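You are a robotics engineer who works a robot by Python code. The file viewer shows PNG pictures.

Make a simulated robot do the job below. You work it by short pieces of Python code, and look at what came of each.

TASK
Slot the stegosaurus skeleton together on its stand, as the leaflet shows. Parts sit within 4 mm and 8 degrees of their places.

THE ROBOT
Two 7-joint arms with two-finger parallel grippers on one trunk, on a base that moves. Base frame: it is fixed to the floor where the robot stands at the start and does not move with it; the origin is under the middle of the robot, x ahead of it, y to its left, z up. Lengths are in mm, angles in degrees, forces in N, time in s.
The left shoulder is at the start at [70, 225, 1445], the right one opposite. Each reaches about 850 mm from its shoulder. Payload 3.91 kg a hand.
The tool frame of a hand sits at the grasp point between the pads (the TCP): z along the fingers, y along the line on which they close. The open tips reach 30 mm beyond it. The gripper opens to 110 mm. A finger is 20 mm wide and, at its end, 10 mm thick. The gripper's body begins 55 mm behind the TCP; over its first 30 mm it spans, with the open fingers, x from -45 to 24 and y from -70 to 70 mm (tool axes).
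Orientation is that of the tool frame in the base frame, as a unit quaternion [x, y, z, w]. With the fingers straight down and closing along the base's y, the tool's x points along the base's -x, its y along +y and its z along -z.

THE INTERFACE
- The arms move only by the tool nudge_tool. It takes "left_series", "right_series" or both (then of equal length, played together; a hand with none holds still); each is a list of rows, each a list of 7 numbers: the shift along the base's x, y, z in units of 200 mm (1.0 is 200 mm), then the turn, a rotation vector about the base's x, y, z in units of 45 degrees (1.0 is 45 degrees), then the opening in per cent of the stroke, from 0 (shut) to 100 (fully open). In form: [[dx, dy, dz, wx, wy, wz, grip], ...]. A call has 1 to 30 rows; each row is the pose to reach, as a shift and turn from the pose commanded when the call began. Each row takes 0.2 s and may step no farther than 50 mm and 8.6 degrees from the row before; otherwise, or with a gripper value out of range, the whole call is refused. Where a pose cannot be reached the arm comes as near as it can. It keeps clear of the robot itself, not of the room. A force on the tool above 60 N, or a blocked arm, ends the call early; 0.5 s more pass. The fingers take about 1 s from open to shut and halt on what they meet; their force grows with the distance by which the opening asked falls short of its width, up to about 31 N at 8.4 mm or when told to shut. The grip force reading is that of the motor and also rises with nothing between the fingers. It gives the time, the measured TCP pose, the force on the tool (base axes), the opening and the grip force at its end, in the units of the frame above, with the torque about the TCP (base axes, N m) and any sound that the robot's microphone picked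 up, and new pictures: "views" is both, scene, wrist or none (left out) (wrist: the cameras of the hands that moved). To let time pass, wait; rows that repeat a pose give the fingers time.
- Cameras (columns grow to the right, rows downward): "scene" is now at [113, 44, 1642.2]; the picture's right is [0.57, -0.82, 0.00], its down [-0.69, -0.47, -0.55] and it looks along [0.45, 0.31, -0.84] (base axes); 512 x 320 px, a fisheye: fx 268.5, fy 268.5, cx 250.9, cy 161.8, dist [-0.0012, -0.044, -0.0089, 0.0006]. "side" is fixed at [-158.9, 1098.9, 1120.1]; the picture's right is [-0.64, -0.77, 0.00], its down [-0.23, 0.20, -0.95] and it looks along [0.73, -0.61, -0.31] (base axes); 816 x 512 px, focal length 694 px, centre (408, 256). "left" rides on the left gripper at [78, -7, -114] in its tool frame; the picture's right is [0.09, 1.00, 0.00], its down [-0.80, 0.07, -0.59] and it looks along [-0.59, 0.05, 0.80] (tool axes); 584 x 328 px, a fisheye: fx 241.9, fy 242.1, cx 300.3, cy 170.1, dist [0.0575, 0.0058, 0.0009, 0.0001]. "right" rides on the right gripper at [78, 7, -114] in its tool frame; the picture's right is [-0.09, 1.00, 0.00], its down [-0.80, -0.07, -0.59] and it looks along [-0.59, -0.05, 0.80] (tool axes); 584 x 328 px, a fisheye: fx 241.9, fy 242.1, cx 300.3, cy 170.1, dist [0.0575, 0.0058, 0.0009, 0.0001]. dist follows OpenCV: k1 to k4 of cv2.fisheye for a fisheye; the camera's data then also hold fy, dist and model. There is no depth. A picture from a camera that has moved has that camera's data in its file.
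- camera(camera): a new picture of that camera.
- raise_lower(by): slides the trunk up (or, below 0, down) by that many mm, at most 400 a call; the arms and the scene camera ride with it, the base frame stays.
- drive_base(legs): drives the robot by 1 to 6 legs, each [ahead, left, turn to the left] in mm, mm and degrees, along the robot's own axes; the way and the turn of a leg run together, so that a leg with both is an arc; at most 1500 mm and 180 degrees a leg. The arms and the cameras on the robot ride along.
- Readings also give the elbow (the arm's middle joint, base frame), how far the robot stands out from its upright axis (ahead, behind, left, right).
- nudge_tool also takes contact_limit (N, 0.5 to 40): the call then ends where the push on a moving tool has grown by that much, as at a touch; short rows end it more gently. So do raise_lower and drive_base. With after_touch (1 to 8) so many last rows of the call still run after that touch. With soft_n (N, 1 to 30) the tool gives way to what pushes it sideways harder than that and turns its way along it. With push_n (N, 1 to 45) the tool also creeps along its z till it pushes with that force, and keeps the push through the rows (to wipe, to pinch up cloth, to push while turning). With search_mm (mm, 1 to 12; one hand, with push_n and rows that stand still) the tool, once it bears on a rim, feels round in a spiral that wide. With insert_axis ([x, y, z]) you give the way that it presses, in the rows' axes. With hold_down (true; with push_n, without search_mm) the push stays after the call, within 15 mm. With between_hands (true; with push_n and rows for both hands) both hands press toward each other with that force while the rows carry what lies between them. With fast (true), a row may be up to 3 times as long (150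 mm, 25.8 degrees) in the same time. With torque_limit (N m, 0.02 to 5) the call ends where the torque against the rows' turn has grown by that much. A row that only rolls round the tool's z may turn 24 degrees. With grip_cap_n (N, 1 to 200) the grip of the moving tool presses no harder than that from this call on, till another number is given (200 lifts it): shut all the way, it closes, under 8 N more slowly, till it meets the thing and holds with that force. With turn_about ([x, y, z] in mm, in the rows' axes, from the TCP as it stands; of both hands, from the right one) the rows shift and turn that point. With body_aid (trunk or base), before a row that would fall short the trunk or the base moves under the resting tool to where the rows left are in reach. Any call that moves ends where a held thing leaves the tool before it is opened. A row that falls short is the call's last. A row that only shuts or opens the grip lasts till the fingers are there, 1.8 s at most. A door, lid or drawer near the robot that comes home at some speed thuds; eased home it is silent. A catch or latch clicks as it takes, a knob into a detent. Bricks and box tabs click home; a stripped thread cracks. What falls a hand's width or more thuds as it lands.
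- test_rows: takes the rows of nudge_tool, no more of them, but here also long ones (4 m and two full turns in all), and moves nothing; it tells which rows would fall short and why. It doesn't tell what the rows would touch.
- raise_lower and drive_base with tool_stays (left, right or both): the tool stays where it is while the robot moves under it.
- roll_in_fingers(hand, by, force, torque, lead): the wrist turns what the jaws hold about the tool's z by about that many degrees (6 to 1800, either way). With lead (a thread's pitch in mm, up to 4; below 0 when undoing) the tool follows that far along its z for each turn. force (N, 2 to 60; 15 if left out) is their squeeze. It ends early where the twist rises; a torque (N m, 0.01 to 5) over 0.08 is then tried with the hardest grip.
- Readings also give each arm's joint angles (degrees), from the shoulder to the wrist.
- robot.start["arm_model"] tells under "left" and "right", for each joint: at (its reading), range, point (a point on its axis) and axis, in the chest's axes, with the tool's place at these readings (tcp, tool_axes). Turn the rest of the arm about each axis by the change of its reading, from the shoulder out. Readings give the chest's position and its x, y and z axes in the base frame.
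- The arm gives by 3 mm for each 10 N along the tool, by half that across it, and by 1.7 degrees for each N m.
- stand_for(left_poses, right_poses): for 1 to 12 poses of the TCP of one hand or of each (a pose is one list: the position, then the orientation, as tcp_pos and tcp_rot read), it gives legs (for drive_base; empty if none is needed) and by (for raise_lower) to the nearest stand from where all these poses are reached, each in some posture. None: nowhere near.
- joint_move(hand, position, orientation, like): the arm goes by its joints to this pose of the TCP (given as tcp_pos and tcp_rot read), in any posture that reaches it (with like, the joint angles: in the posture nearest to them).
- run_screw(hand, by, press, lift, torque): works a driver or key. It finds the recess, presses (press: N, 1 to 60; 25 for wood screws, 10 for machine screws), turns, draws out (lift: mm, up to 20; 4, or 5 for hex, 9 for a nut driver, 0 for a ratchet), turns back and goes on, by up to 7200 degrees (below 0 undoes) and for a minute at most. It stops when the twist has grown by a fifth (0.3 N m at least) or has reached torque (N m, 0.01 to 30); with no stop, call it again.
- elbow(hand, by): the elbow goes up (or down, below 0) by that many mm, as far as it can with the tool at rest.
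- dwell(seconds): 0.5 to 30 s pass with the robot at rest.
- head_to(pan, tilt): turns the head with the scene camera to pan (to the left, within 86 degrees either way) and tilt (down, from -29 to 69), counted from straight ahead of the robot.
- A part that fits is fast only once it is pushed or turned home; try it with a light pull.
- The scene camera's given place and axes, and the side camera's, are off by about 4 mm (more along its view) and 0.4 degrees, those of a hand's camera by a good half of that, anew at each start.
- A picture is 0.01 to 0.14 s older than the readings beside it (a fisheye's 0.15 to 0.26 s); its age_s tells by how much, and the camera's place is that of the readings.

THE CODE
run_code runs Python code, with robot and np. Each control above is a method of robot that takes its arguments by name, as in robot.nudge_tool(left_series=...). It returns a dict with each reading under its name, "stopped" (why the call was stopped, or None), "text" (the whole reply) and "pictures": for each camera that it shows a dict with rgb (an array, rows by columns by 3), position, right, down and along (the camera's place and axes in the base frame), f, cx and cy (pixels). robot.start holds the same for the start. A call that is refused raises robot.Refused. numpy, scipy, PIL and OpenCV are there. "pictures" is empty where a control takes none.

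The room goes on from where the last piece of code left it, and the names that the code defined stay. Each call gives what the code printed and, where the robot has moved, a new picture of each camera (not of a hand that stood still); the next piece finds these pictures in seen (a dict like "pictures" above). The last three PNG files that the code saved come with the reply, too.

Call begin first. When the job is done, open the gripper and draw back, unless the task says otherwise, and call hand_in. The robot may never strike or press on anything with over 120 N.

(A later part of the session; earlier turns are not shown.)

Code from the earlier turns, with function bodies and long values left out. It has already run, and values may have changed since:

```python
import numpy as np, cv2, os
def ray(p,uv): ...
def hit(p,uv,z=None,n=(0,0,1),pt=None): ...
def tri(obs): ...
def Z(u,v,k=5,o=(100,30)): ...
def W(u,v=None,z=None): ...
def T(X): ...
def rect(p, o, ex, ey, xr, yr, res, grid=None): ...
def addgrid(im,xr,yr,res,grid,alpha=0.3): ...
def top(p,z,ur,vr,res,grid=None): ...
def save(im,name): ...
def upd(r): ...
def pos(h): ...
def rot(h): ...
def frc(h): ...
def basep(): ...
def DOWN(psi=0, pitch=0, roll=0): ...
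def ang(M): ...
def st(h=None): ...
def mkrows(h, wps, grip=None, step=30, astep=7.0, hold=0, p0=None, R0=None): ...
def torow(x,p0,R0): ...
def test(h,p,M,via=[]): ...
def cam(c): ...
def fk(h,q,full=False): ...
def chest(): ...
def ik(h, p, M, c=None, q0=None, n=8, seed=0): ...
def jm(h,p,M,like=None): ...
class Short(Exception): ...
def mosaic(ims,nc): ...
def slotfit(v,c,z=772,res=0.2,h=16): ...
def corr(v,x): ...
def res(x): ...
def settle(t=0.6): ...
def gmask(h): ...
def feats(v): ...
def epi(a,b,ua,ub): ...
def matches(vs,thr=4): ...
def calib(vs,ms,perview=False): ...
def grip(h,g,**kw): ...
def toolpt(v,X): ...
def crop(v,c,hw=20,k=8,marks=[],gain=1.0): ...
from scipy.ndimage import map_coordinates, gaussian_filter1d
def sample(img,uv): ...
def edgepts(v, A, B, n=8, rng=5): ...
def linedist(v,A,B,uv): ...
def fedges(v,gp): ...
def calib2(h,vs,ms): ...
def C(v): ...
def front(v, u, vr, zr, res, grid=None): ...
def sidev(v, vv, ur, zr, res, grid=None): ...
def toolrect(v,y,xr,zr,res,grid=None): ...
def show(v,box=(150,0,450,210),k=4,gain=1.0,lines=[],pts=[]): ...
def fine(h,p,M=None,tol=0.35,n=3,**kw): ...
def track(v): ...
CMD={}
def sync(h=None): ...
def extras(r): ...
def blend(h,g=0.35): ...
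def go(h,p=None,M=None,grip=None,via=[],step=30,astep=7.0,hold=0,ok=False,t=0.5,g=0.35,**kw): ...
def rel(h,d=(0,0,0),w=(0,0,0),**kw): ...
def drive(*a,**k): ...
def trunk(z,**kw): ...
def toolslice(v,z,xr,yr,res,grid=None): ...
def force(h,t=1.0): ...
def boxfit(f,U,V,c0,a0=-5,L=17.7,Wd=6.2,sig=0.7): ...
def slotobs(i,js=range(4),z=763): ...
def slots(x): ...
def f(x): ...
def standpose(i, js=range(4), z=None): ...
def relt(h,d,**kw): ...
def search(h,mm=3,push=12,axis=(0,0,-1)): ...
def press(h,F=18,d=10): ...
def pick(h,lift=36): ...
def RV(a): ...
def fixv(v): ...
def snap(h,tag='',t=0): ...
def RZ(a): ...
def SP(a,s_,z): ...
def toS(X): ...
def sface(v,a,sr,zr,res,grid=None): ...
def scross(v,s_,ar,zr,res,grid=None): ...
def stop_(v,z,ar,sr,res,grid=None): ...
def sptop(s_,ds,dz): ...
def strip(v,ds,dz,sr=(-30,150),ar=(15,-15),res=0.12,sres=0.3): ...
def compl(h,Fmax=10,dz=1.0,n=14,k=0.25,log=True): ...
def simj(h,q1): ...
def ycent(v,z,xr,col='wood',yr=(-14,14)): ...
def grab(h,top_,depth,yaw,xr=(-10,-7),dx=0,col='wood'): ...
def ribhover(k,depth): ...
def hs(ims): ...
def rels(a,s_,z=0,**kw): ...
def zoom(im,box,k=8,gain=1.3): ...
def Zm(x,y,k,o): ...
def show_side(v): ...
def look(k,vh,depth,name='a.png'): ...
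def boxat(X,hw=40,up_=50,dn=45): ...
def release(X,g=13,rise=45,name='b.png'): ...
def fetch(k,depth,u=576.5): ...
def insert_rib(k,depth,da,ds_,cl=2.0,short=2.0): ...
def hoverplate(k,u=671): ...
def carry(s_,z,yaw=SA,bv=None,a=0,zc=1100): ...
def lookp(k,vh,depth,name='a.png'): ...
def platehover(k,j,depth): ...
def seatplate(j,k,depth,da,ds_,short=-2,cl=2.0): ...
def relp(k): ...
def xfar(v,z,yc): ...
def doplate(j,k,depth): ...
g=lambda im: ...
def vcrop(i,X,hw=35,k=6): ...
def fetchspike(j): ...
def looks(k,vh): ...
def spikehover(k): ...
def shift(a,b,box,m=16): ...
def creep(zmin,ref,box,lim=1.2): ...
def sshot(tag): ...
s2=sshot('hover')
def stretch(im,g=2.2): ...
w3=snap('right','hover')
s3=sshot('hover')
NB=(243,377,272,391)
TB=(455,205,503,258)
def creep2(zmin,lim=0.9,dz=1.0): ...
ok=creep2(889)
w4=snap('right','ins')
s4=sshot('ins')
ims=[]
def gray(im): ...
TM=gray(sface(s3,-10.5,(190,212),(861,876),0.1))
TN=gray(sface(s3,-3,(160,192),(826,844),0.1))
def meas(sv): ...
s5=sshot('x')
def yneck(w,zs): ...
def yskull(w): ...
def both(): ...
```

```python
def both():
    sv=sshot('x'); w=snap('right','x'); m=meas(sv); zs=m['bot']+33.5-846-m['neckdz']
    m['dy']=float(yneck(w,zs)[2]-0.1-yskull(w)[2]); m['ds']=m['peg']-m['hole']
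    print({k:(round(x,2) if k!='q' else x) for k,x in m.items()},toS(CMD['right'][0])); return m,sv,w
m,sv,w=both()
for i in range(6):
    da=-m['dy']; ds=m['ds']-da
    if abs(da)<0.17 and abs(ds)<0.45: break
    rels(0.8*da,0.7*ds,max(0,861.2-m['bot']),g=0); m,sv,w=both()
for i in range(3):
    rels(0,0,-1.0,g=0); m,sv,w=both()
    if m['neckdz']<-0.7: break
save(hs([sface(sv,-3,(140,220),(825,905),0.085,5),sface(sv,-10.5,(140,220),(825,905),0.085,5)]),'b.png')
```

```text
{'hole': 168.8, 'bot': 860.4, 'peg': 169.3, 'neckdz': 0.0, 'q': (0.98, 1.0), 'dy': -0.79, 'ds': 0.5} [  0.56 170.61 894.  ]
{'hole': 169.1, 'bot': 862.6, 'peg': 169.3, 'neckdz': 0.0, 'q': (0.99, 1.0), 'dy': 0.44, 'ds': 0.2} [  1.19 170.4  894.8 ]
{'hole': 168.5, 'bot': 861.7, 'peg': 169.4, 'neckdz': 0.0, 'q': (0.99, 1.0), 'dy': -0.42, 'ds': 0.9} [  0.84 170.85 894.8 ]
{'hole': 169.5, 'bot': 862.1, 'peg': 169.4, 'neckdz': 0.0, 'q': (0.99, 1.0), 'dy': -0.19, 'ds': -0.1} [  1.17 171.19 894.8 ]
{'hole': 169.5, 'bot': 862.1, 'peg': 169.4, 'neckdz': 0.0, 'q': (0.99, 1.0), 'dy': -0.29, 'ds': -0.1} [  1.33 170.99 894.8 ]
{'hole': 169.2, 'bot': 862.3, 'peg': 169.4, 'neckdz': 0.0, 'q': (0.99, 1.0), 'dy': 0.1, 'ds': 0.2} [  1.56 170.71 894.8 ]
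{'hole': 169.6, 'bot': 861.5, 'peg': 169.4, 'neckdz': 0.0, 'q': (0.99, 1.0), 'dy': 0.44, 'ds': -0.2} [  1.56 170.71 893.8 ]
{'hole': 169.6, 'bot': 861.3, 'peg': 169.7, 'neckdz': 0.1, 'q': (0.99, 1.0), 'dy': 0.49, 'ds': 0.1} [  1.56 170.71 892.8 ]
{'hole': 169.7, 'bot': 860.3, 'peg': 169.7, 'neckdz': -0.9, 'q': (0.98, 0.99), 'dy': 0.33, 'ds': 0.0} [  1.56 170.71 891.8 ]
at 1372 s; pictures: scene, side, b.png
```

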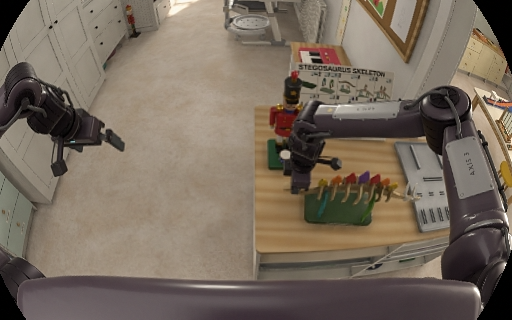

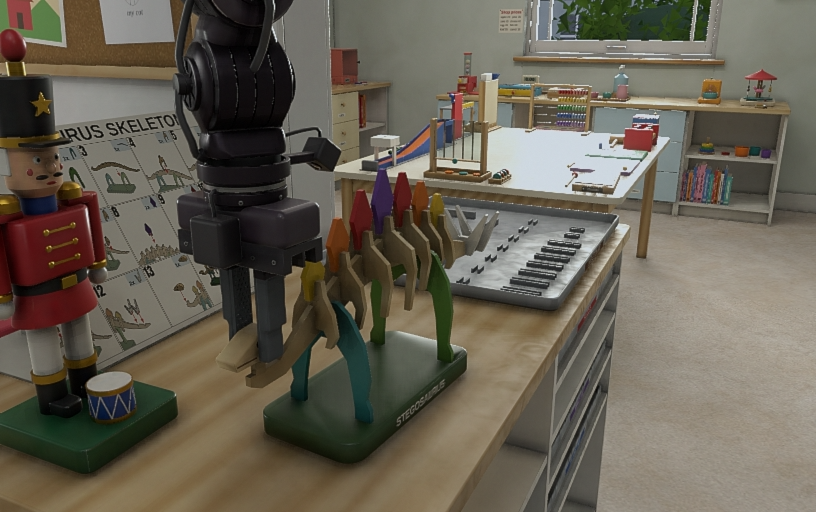

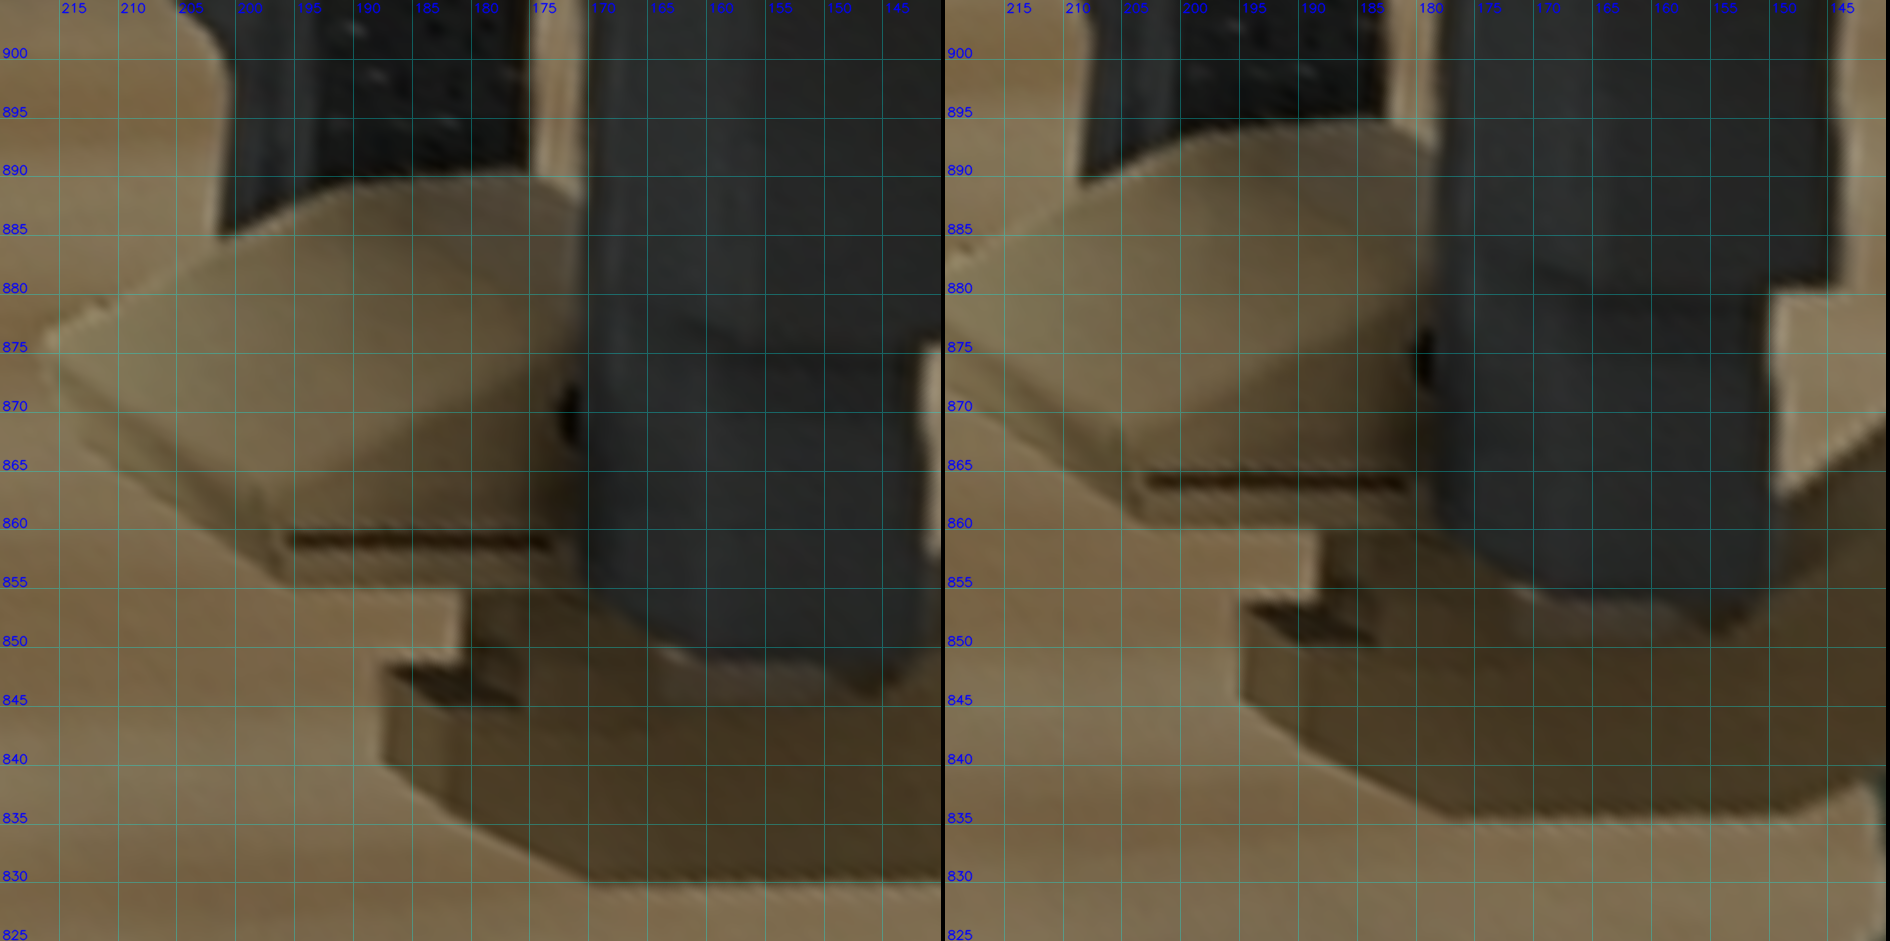

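```python
for i in range(6):
    rels(-0.35,0,0,g=0); m,sv,w=both()
    if m['bot']-m['neckdz']<859.9 or m['dy']<-0.6 or m['neckdz']<-2.5: break
save(hs([sface(sv,-3,(140,220),(825,905),0.085,5),sface(sv,-10.5,(140,220),(825,905),0.085,5)]),'b.png')
```

```text
{'hole': 168.8, 'bot': 859.6, 'peg': 169.2, 'neckdz': -1.3, 'q': (0.98, 0.99), 'dy': 0.15, 'ds': 0.4} [  1.21 170.71 891.8 ]
{'hole': 168.7, 'bot': 859.6, 'peg': 168.9, 'neckdz': -1.5, 'q': (0.98, 0.99), 'dy': 0.24, 'ds': 0.2} [  0.86 170.71 891.8 ]
{'hole': 168.7, 'bot': 859.6, 'peg': 168.9, 'neckdz': -1.5, 'q': (0.98, 0.99), 'dy': 0.26, 'ds': 0.2} [  0.51 170.71 891.8 ]
{'hole': 167.9, 'bot': 859.0, 'peg': 168.0, 'neckdz': -2.2, 'q': (0.99, 0.98), 'dy': 0.13, 'ds': 0.1} [  0.16 170.71 891.8 ]
{'hole': 167.8, 'bot': 859.0, 'peg': 168.1, 'neckdz': -2.1, 'q': (0.99, 0.98), 'dy': 0.14, 'ds': 0.3} [ -0.19 170.71 891.8 ]
{'hole': 166.9, 'bot': 858.3, 'peg': 167.1, 'neckdz': -2.9, 'q': (0.99, 0.98), 'dy': -0.01, 'ds': 0.2} [ -0.54 170.71 891.8 ]
at 1378 s; pictures: scene, side, b.png
```

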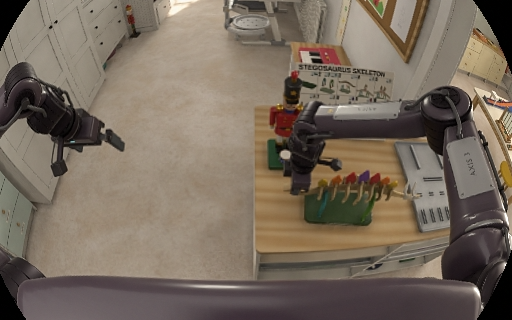

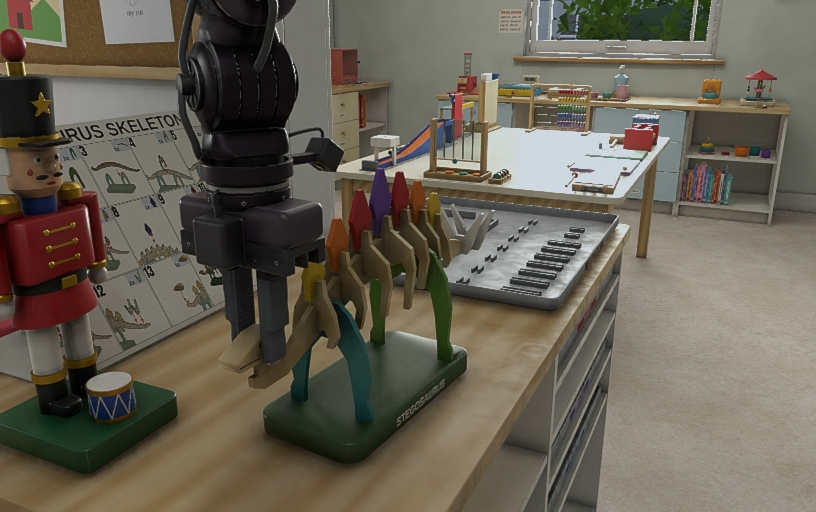

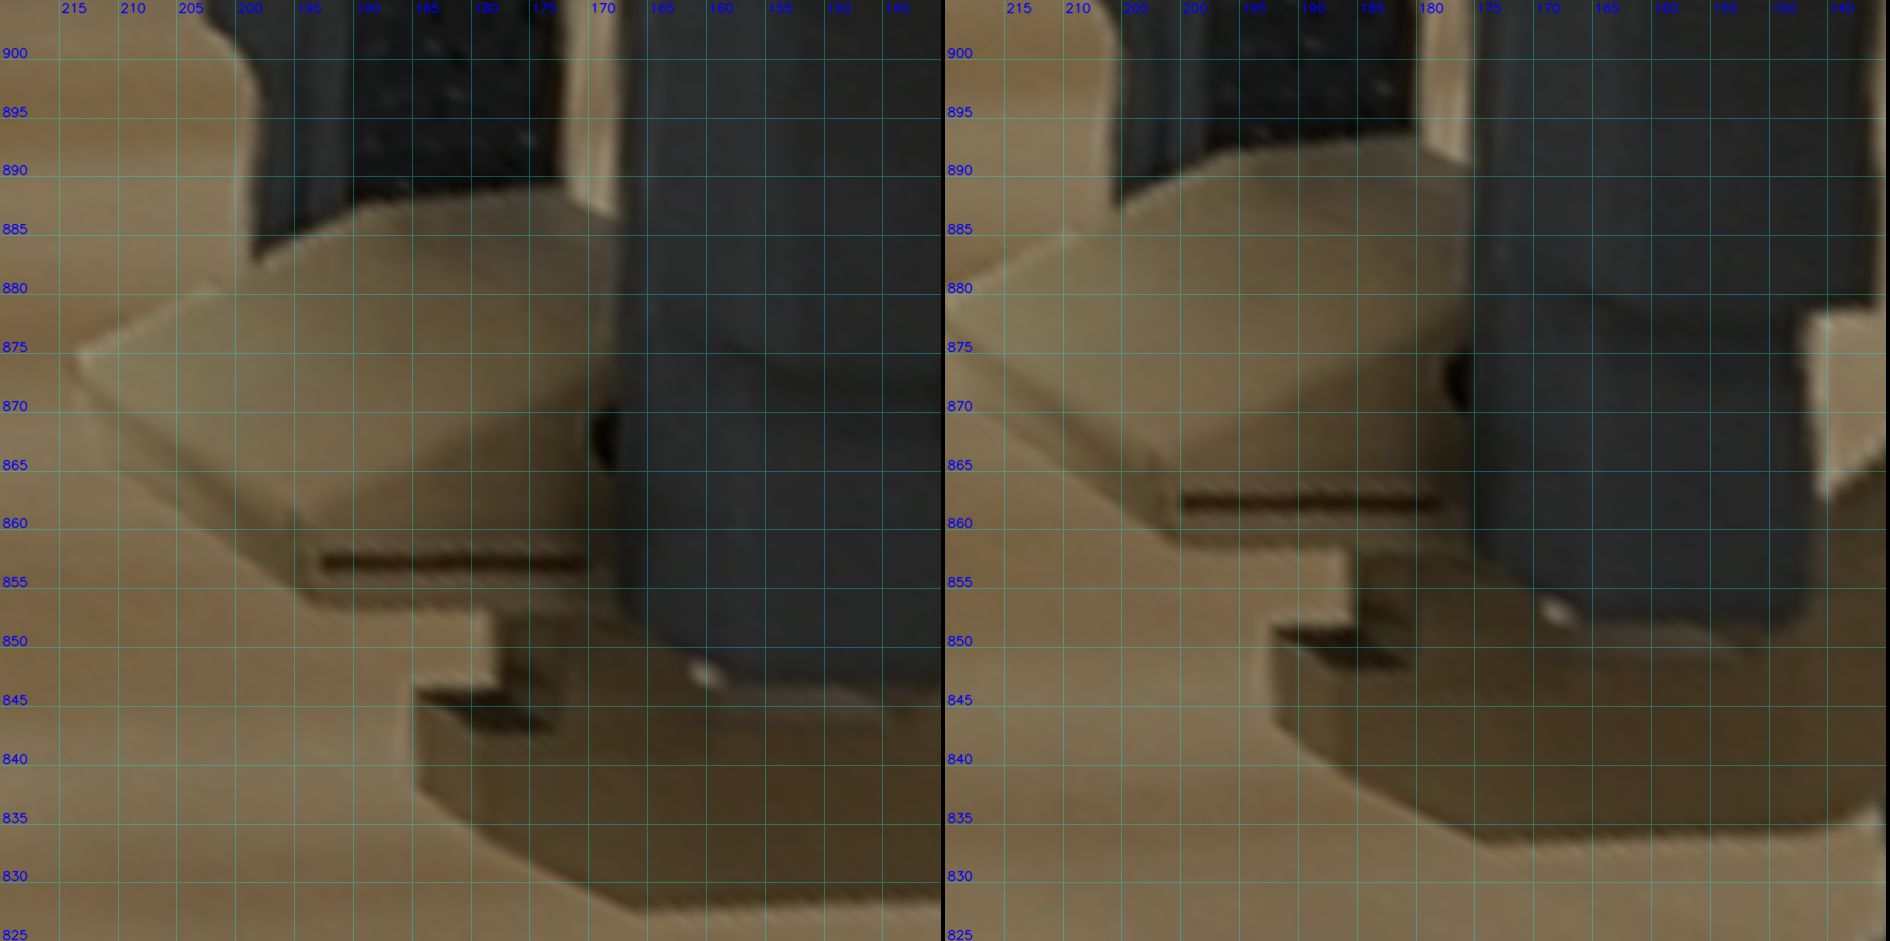

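```python
rels(1.6,0,0.5,step=0.6,g=0); m,sv,w=both()
rels(0,0,4,step=1,g=0); m,sv,w=both()
print(shift(s2,sv,TB,12))
def yaw_neck(w,m):
    out=[]
    zt=m['bot']+33.5
    for x,z in ((16,846),(30,851),(40,859),(48,865)):
        im=gray(toolslice(w,zt-z,(x+3,x-3),(-8,8),0.02)); pr=gaussian_filter1d(im.mean(0),8); ys=-8+0.02*np.arange(len(pr)); d=np.gradient(pr)
        l=ys[np.argmin(np.where(ys<0,d,0))]; r_=ys[np.argmax(np.where(ys>0,d,0))]; out.append((x,round(float(r_-l),2),round(float(l+r_)/2,2)))
    return out
print(yaw_neck(w,m),ang(rot('right')))
save(hs([zoom(s2,(290,160,510,430),4),zoom(sv,(290,160,510,430),4)]),'a.png')
```

```text
{'hole': 167.7, 'bot': 858.7, 'peg': 168.2, 'neckdz': -0.5, 'q': (0.99, 1.0), 'dy': -0.2, 'ds': 0.5} [  1.06 170.71 892.3 ]
{'hole': 169.5, 'bot': 863.6, 'peg': 169.2, 'neckdz': -0.1, 'q': (0.99, 1.0), 'dy': 0.2, 'ds': -0.3} [  1.06 170.71 896.3 ]
(0.25, 0.0, 0.98)
[(16, 5.84, 0.62), (30, 5.62, 0.39), (40, 5.66, 0.53), (48, 5.42, 0.55)] [84.26  0.25  0.04]
at 1381 s; pictures: scene, right, side, a.png
```

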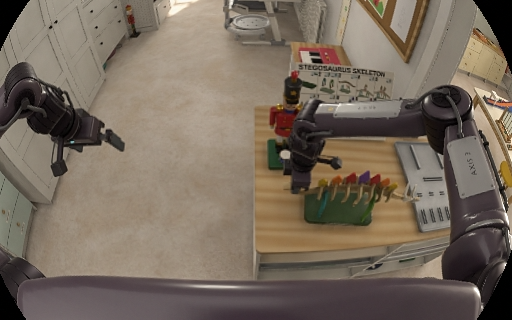

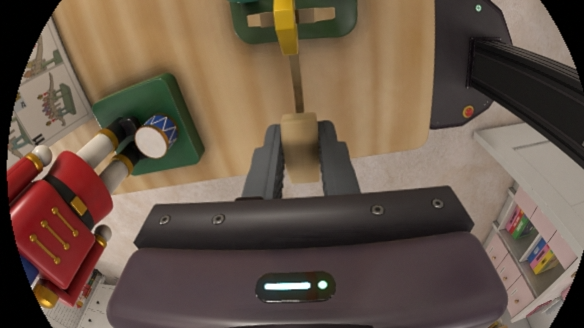

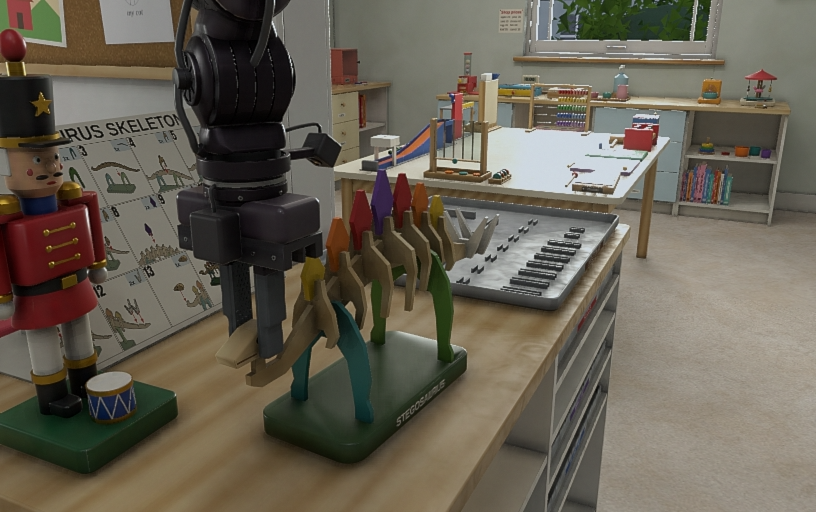

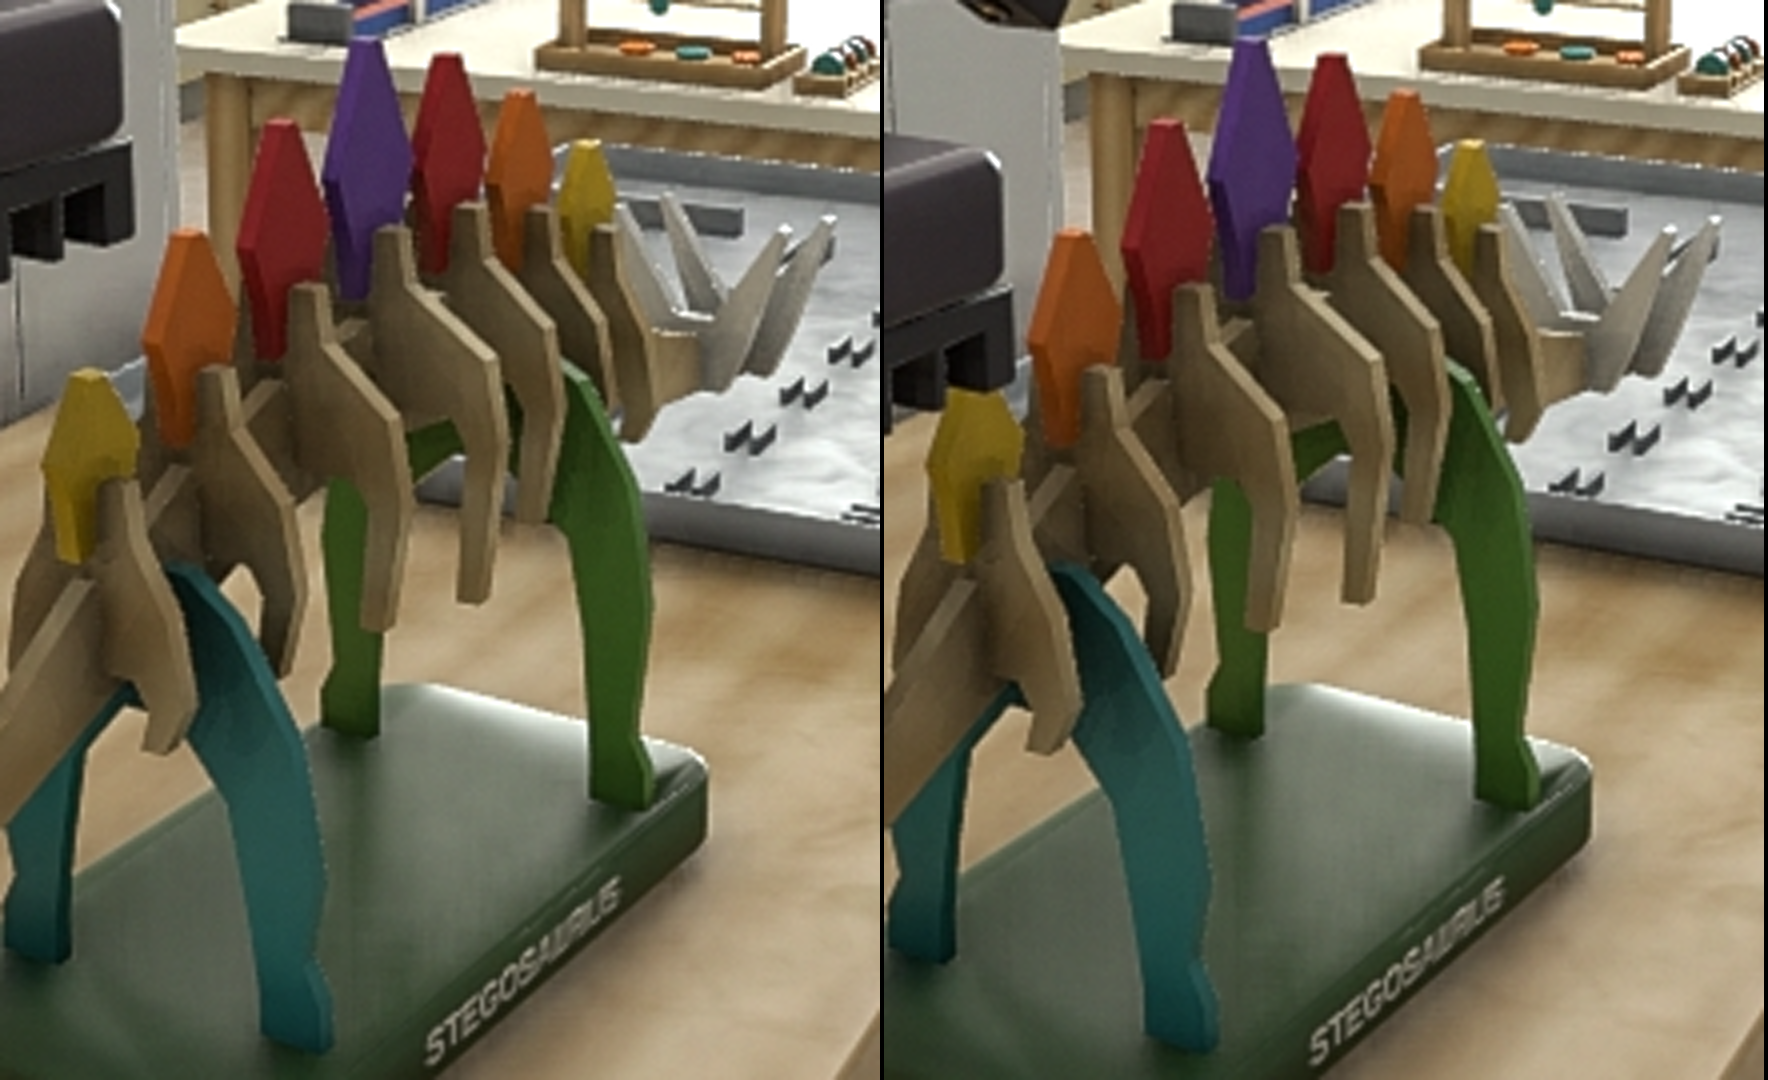

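```python
eng=lambda m: m['bot']-m['neckdz']<859.8
done=False
for trial in range(5):
    for i in range(5):
        da=-(m['dy']+0.1); ds=m['ds']-0.1-da
        if abs(da)<0.2 and abs(ds)<0.5 and m['bot']<862.6: break
        rels(0.7*da,0.6*ds,861.9-m['bot'],g=0); m,sv,w=both()
    print('down'); rels(0,0,859.2-m['bot'],g=0); m,sv,w=both()
    if eng(m): done=True; break
    print('up'); rels(0,0,2.7,g=0); m,sv,w=both()
print(done)
save(hs([sface(sv,-3,(140,220),(825,905),0.085,5),sface(sv,-10.5,(140,220),(825,905),0.085,5)]),'b.png')
```

```text
{'hole': 168.5, 'bot': 861.3, 'peg': 169.2, 'neckdz': -0.1, 'q': (0.99, 1.0), 'dy': -0.67, 'ds': 0.7} [  0.85 170.65 894.6 ]
{'hole': 168.7, 'bot': 862.0, 'peg': 169.4, 'neckdz': 0.0, 'q': (0.99, 1.0), 'dy': -0.58, 'ds': 0.7} [  1.25 170.67 895.2 ]
{'hole': 168.7, 'bot': 862.0, 'peg': 169.4, 'neckdz': 0.0, 'q': (0.99, 1.0), 'dy': -0.42, 'ds': 0.7} [  1.58 170.74 895.1 ]
{'hole': 169.9, 'bot': 863.1, 'peg': 169.2, 'neckdz': -0.1, 'q': (0.99, 1.0), 'dy': 0.81, 'ds': -0.7} [  1.81 170.91 895.  ]
{'hole': 169.0, 'bot': 861.6, 'peg': 169.4, 'neckdz': 0.0, 'q': (0.99, 1.0), 'dy': -0.01, 'ds': 0.4} [  1.17 170.98 893.8 ]
down
{'hole': 169.0, 'bot': 859.0, 'peg': 169.4, 'neckdz': 0.0, 'q': (0.98, 1.0), 'dy': 0.32, 'ds': 0.4} [  1.17 170.98 891.4 ]
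True
at 1386 s; pictures: scene, right, side, b.png
```

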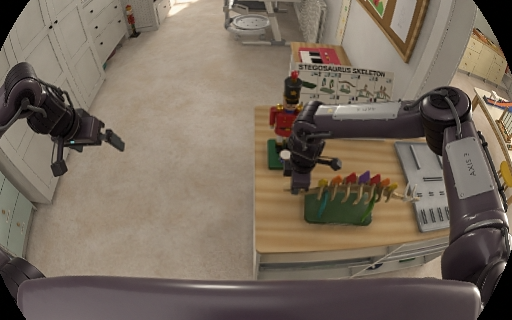

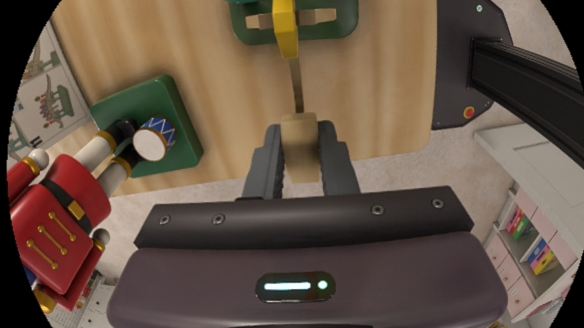

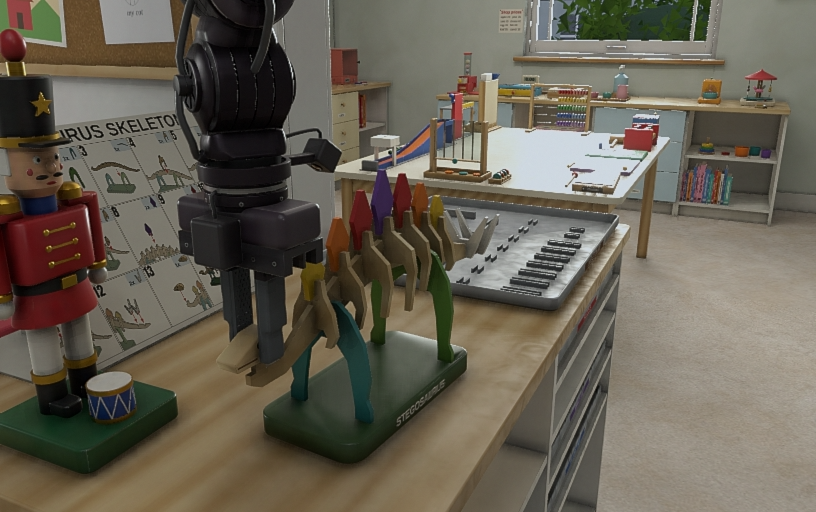

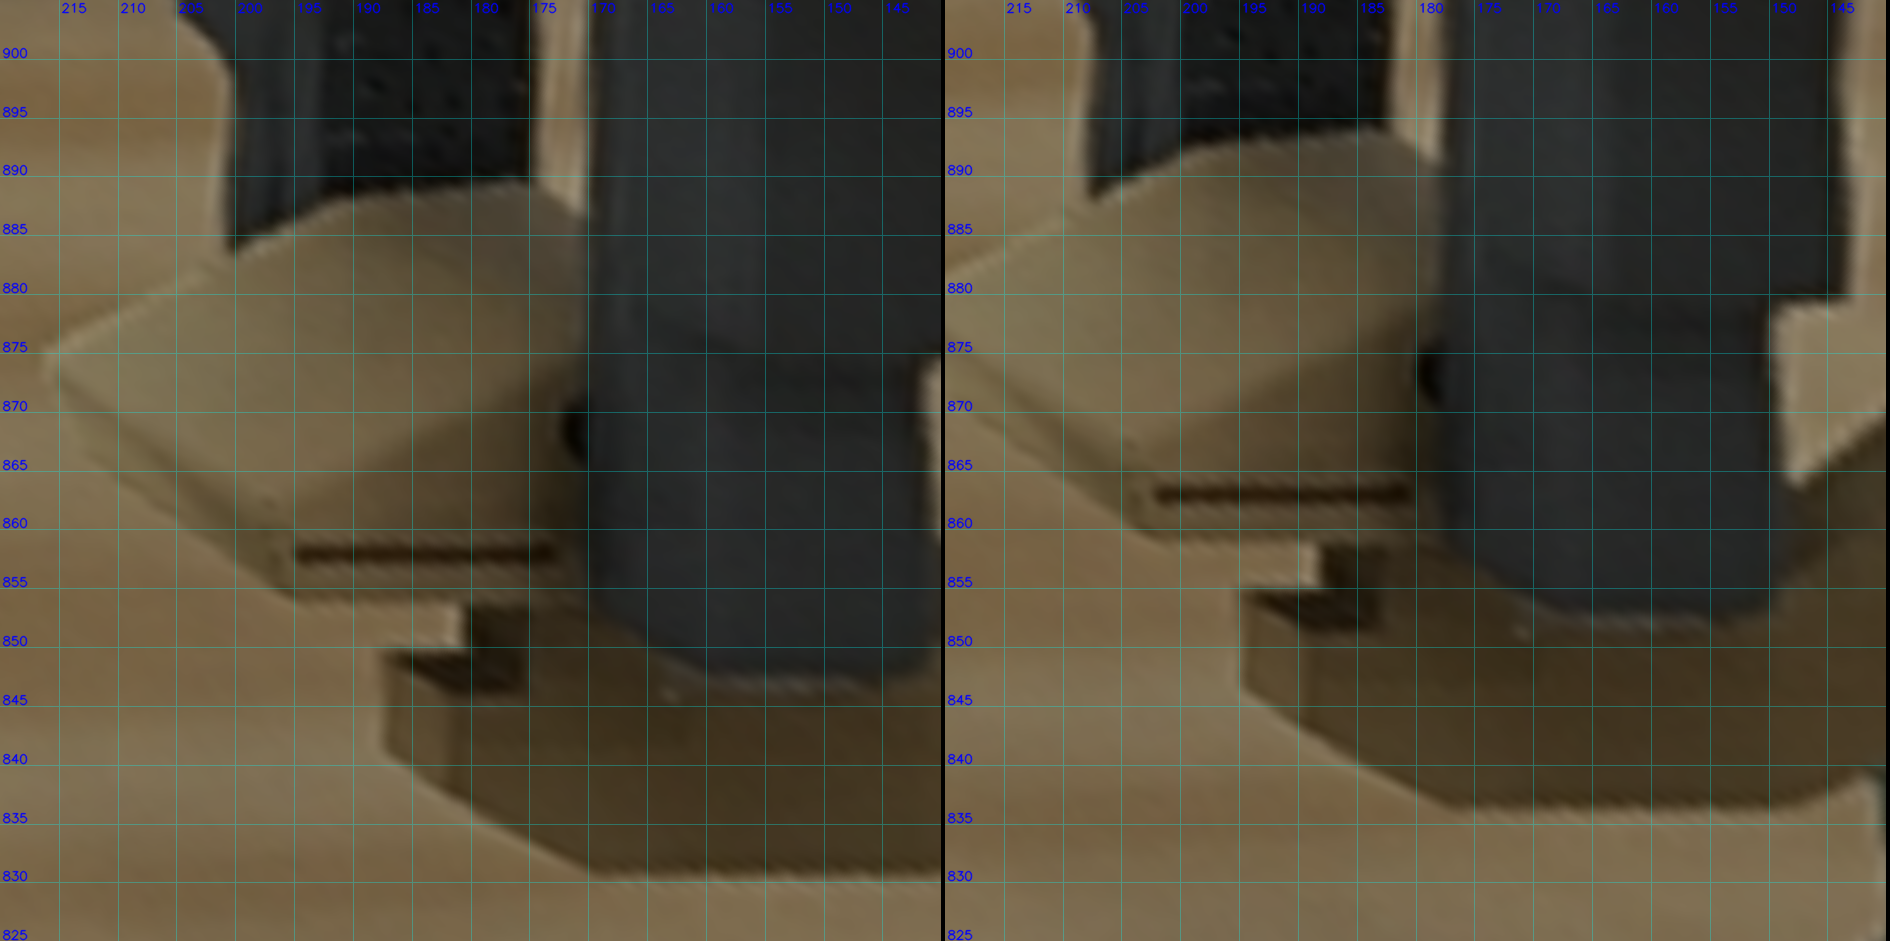

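```python
TN2=gray(sface(s3,-3,(152,184),(826,838),0.1))
def meas2(sv):
    m=meas(sv)
    I=gray(sface(sv,-3,(146,190),(818,842),0.1)); _,m2,_,l=cv2.minMaxLoc(cv2.matchTemplate(I,TN2,cv2.TM_CCOEFF_NORMED))
    m['nz2']=round((842-l[1]*.1)-838,1); m['q2']=round(m2,2); m['tail']=shift(s2,sv,TB,12); return m
for i in range(10):
    dz=min(1.5,m['bot']-847.6)
    if dz<0.4: break
    rels(0,0,-dz,g=0); sv=sshot('x'); m=meas2(sv); print(m,toS(CMD['right'][0]))
    if m['nz2']<-0.9 or m['q'][0]<0.8: break
save(hs([sface(sv,-3,(140,220),(825,905),0.085,5),sface(sv,-10.5,(140,220),(825,905),0.085,5)]),'b.png')
```

```text
{'hole': 169.2, 'bot': 857.7, 'peg': 169.4, 'neckdz': 0.1, 'q': (0.98, 1.0), 'nz2': 0.1, 'q2': 1.0, 'tail': (0.25, 0.0, 0.98)} [  1.17 170.98 889.9 ]
{'hole': 169.4, 'bot': 857.0, 'peg': 169.4, 'neckdz': 0.2, 'q': (0.94, 1.0), 'nz2': 0.2, 'q2': 0.99, 'tail': (0.5, 0.0, 0.97)} [  1.17 170.98 888.4 ]
{'hole': 170.9, 'bot': 855.5, 'peg': 169.9, 'neckdz': 0.5, 'q': (0.84, 0.99), 'nz2': 0.4, 'q2': 0.99, 'tail': (0.5, 0.0, 0.96)} [  1.17 170.98 886.9 ]
{'hole': 170.3, 'bot': 854.3, 'peg': 169.8, 'neckdz': 0.3, 'q': (0.85, 0.99), 'nz2': 0.3, 'q2': 0.99, 'tail': (0.5, 0.0, 0.96)} [  1.17 170.98 885.4 ]
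{'hole': 169.9, 'bot': 852.6, 'peg': 170.0, 'neckdz': 0.4, 'q': (0.88, 0.99), 'nz2': 0.3, 'q2': 0.99, 'tail': (0.5, 0.0, 0.96)} [  1.17 170.98 883.9 ]
{'hole': 169.0, 'bot': 851.0, 'peg': 169.2, 'neckdz': 0.7, 'q': (0.9, 0.99), 'nz2': 0.6, 'q2': 0.99, 'tail': (0.75, -0.25, 0.93)} [  1.17 170.98 882.4 ]
{'hole': 169.9, 'bot': 849.6, 'peg': 170.0, 'neckdz': 0.5, 'q': (0.9, 0.99), 'nz2': 0.5, 'q2': 0.99, 'tail': (0.5, 0.0, 0.95)} [  1.17 170.98 880.9 ]
{'hole': 170.1, 'bot': 847.8, 'peg': 170.0, 'neckdz': 0.5, 'q': (0.9, 0.97), 'nz2': 0.6, 'q2': 0.99, 'tail': (0.5, 0.0, 0.95)} [  1.17 170.98 879.4 ]
at 1395 s; pictures: scene, right, side, b.png
```

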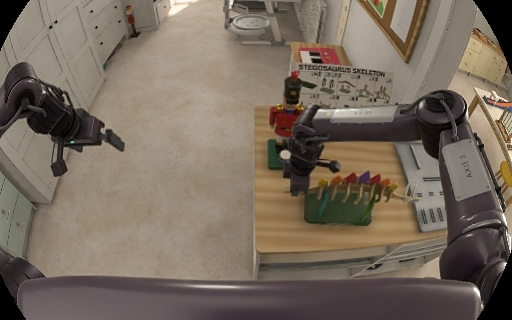

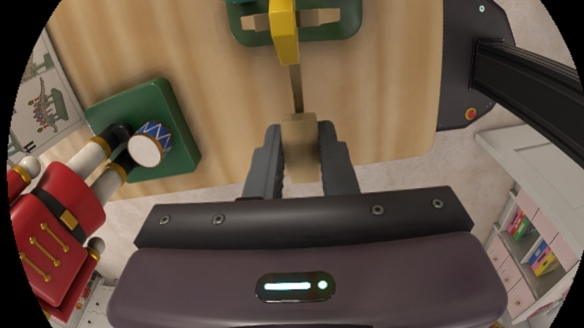

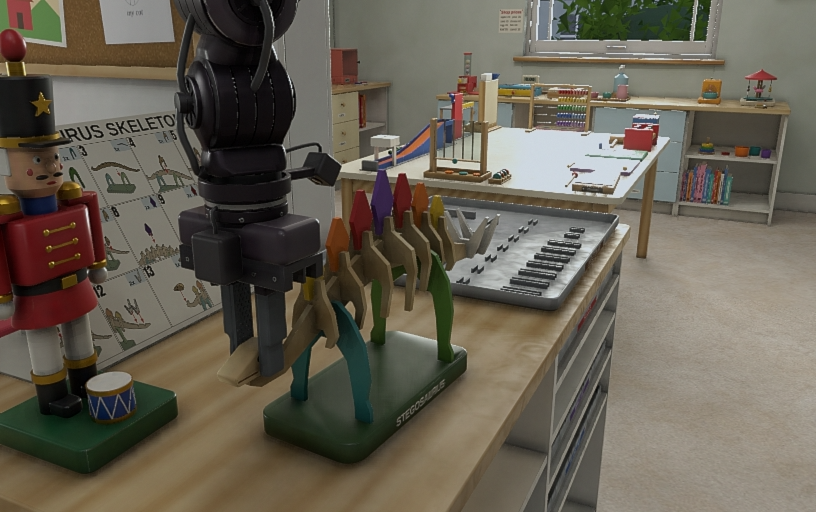

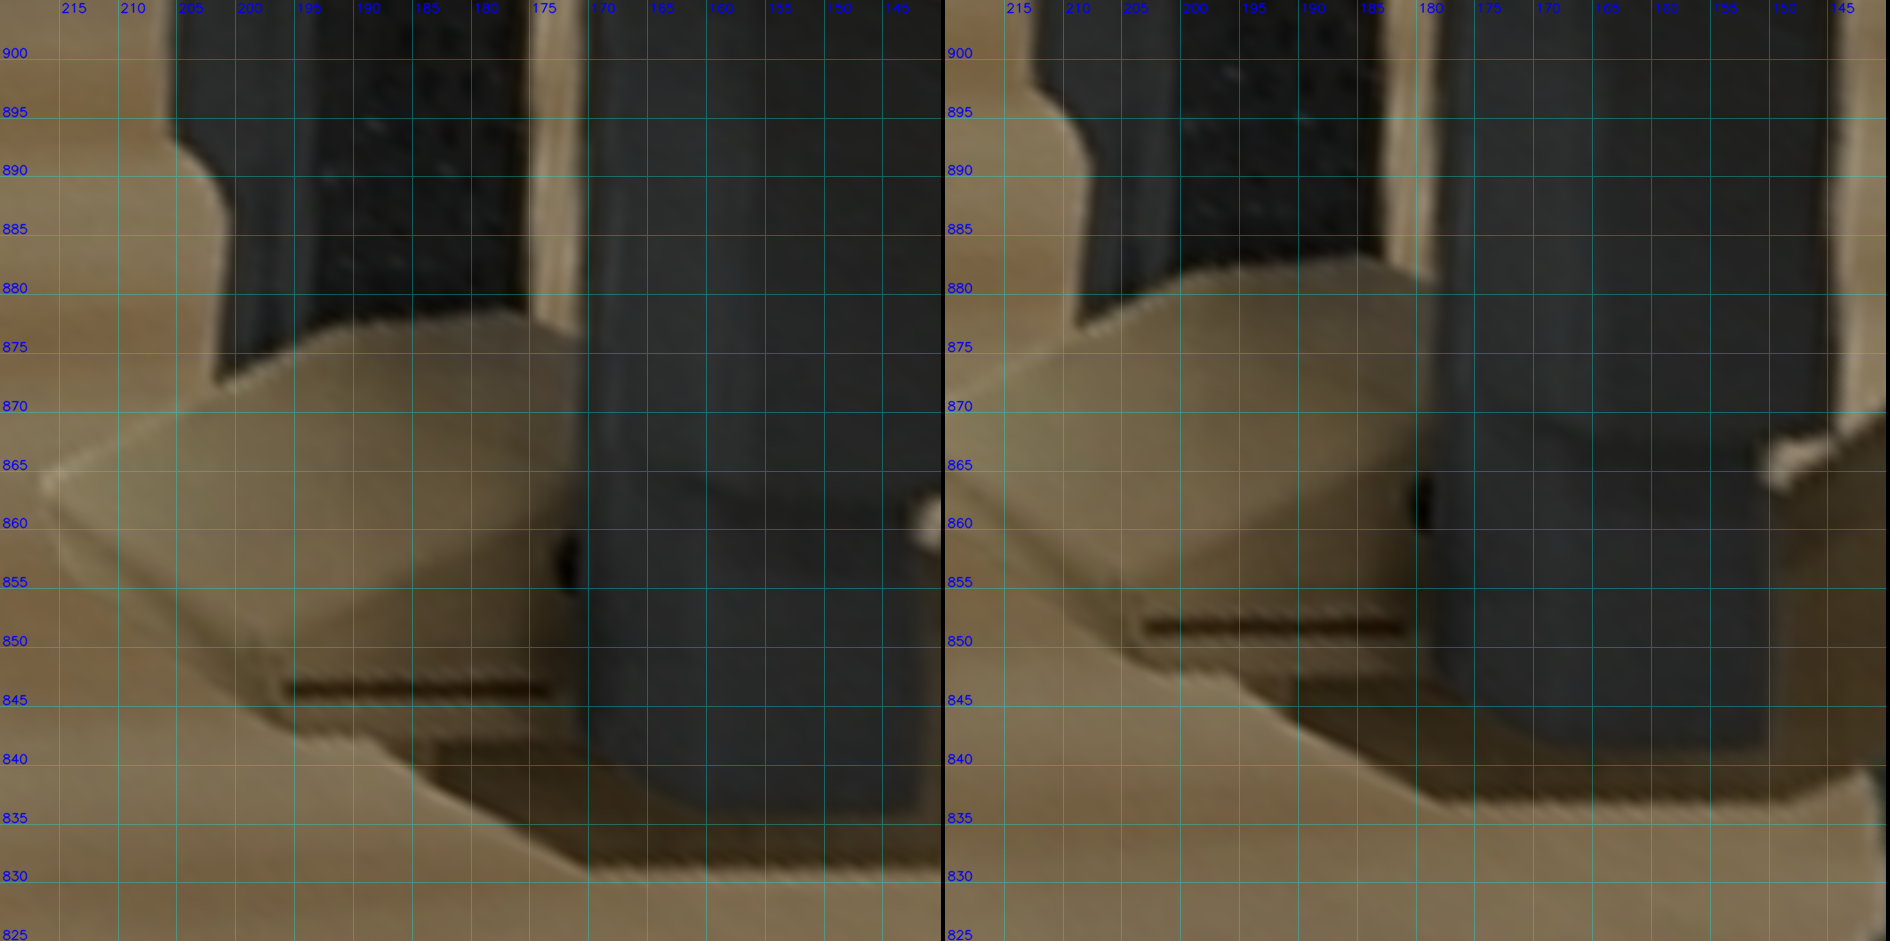

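```python
for i in range(3):
    rels(0,0,-0.8,g=0); sv=sshot('x'); m=meas2(sv); print(m,toS(CMD['right'][0]))
    if m['nz2']<0.15: break
grip('right',22); grip('right',32); so=sshot('open'); print(meas2(so))
rel('right',(0,0,45),step=6); sr=sshot('rel'); print(meas2(sr))
wr=snap('right','rel')
save(hs([sface(sr,-3,(140,220),(825,905),0.085,5),sface(sr,-10.5,(140,220),(825,905),0.085,5)]),'b.png')
save(zoom(wr,(200,0,400,220),5,1.0),'a.png')
```

```text
{'hole': 170.1, 'bot': 847.6, 'peg': 170.0, 'neckdz': 0.5, 'q': (0.9, 0.97), 'nz2': 0.5, 'q2': 0.99, 'tail': (0.75, 0.0, 0.92)} [  1.17 170.98 878.6 ]
{'hole': 169.3, 'bot': 847.0, 'peg': 169.2, 'neckdz': -0.1, 'q': (0.9, 0.97), 'nz2': 0.0, 'q2': 0.99, 'tail': (0.25, -0.25, 0.98)} [  1.17 170.98 877.8 ]
{'hole': 169.6, 'bot': 847.0, 'peg': 169.6, 'neckdz': 0.2, 'q': (0.91, 0.97), 'nz2': 0.2, 'q2': 0.96, 'tail': (0.25, 0.0, 0.97)}
{'hole': 169.7, 'bot': 847.0, 'peg': 169.3, 'neckdz': -0.1, 'q': (0.9, 0.92), 'nz2': 0.2, 'q2': 0.99, 'tail': (0.25, 0.0, 0.97)}
at 1402 s; pictures: scene, right, side, b.png, a.png
```

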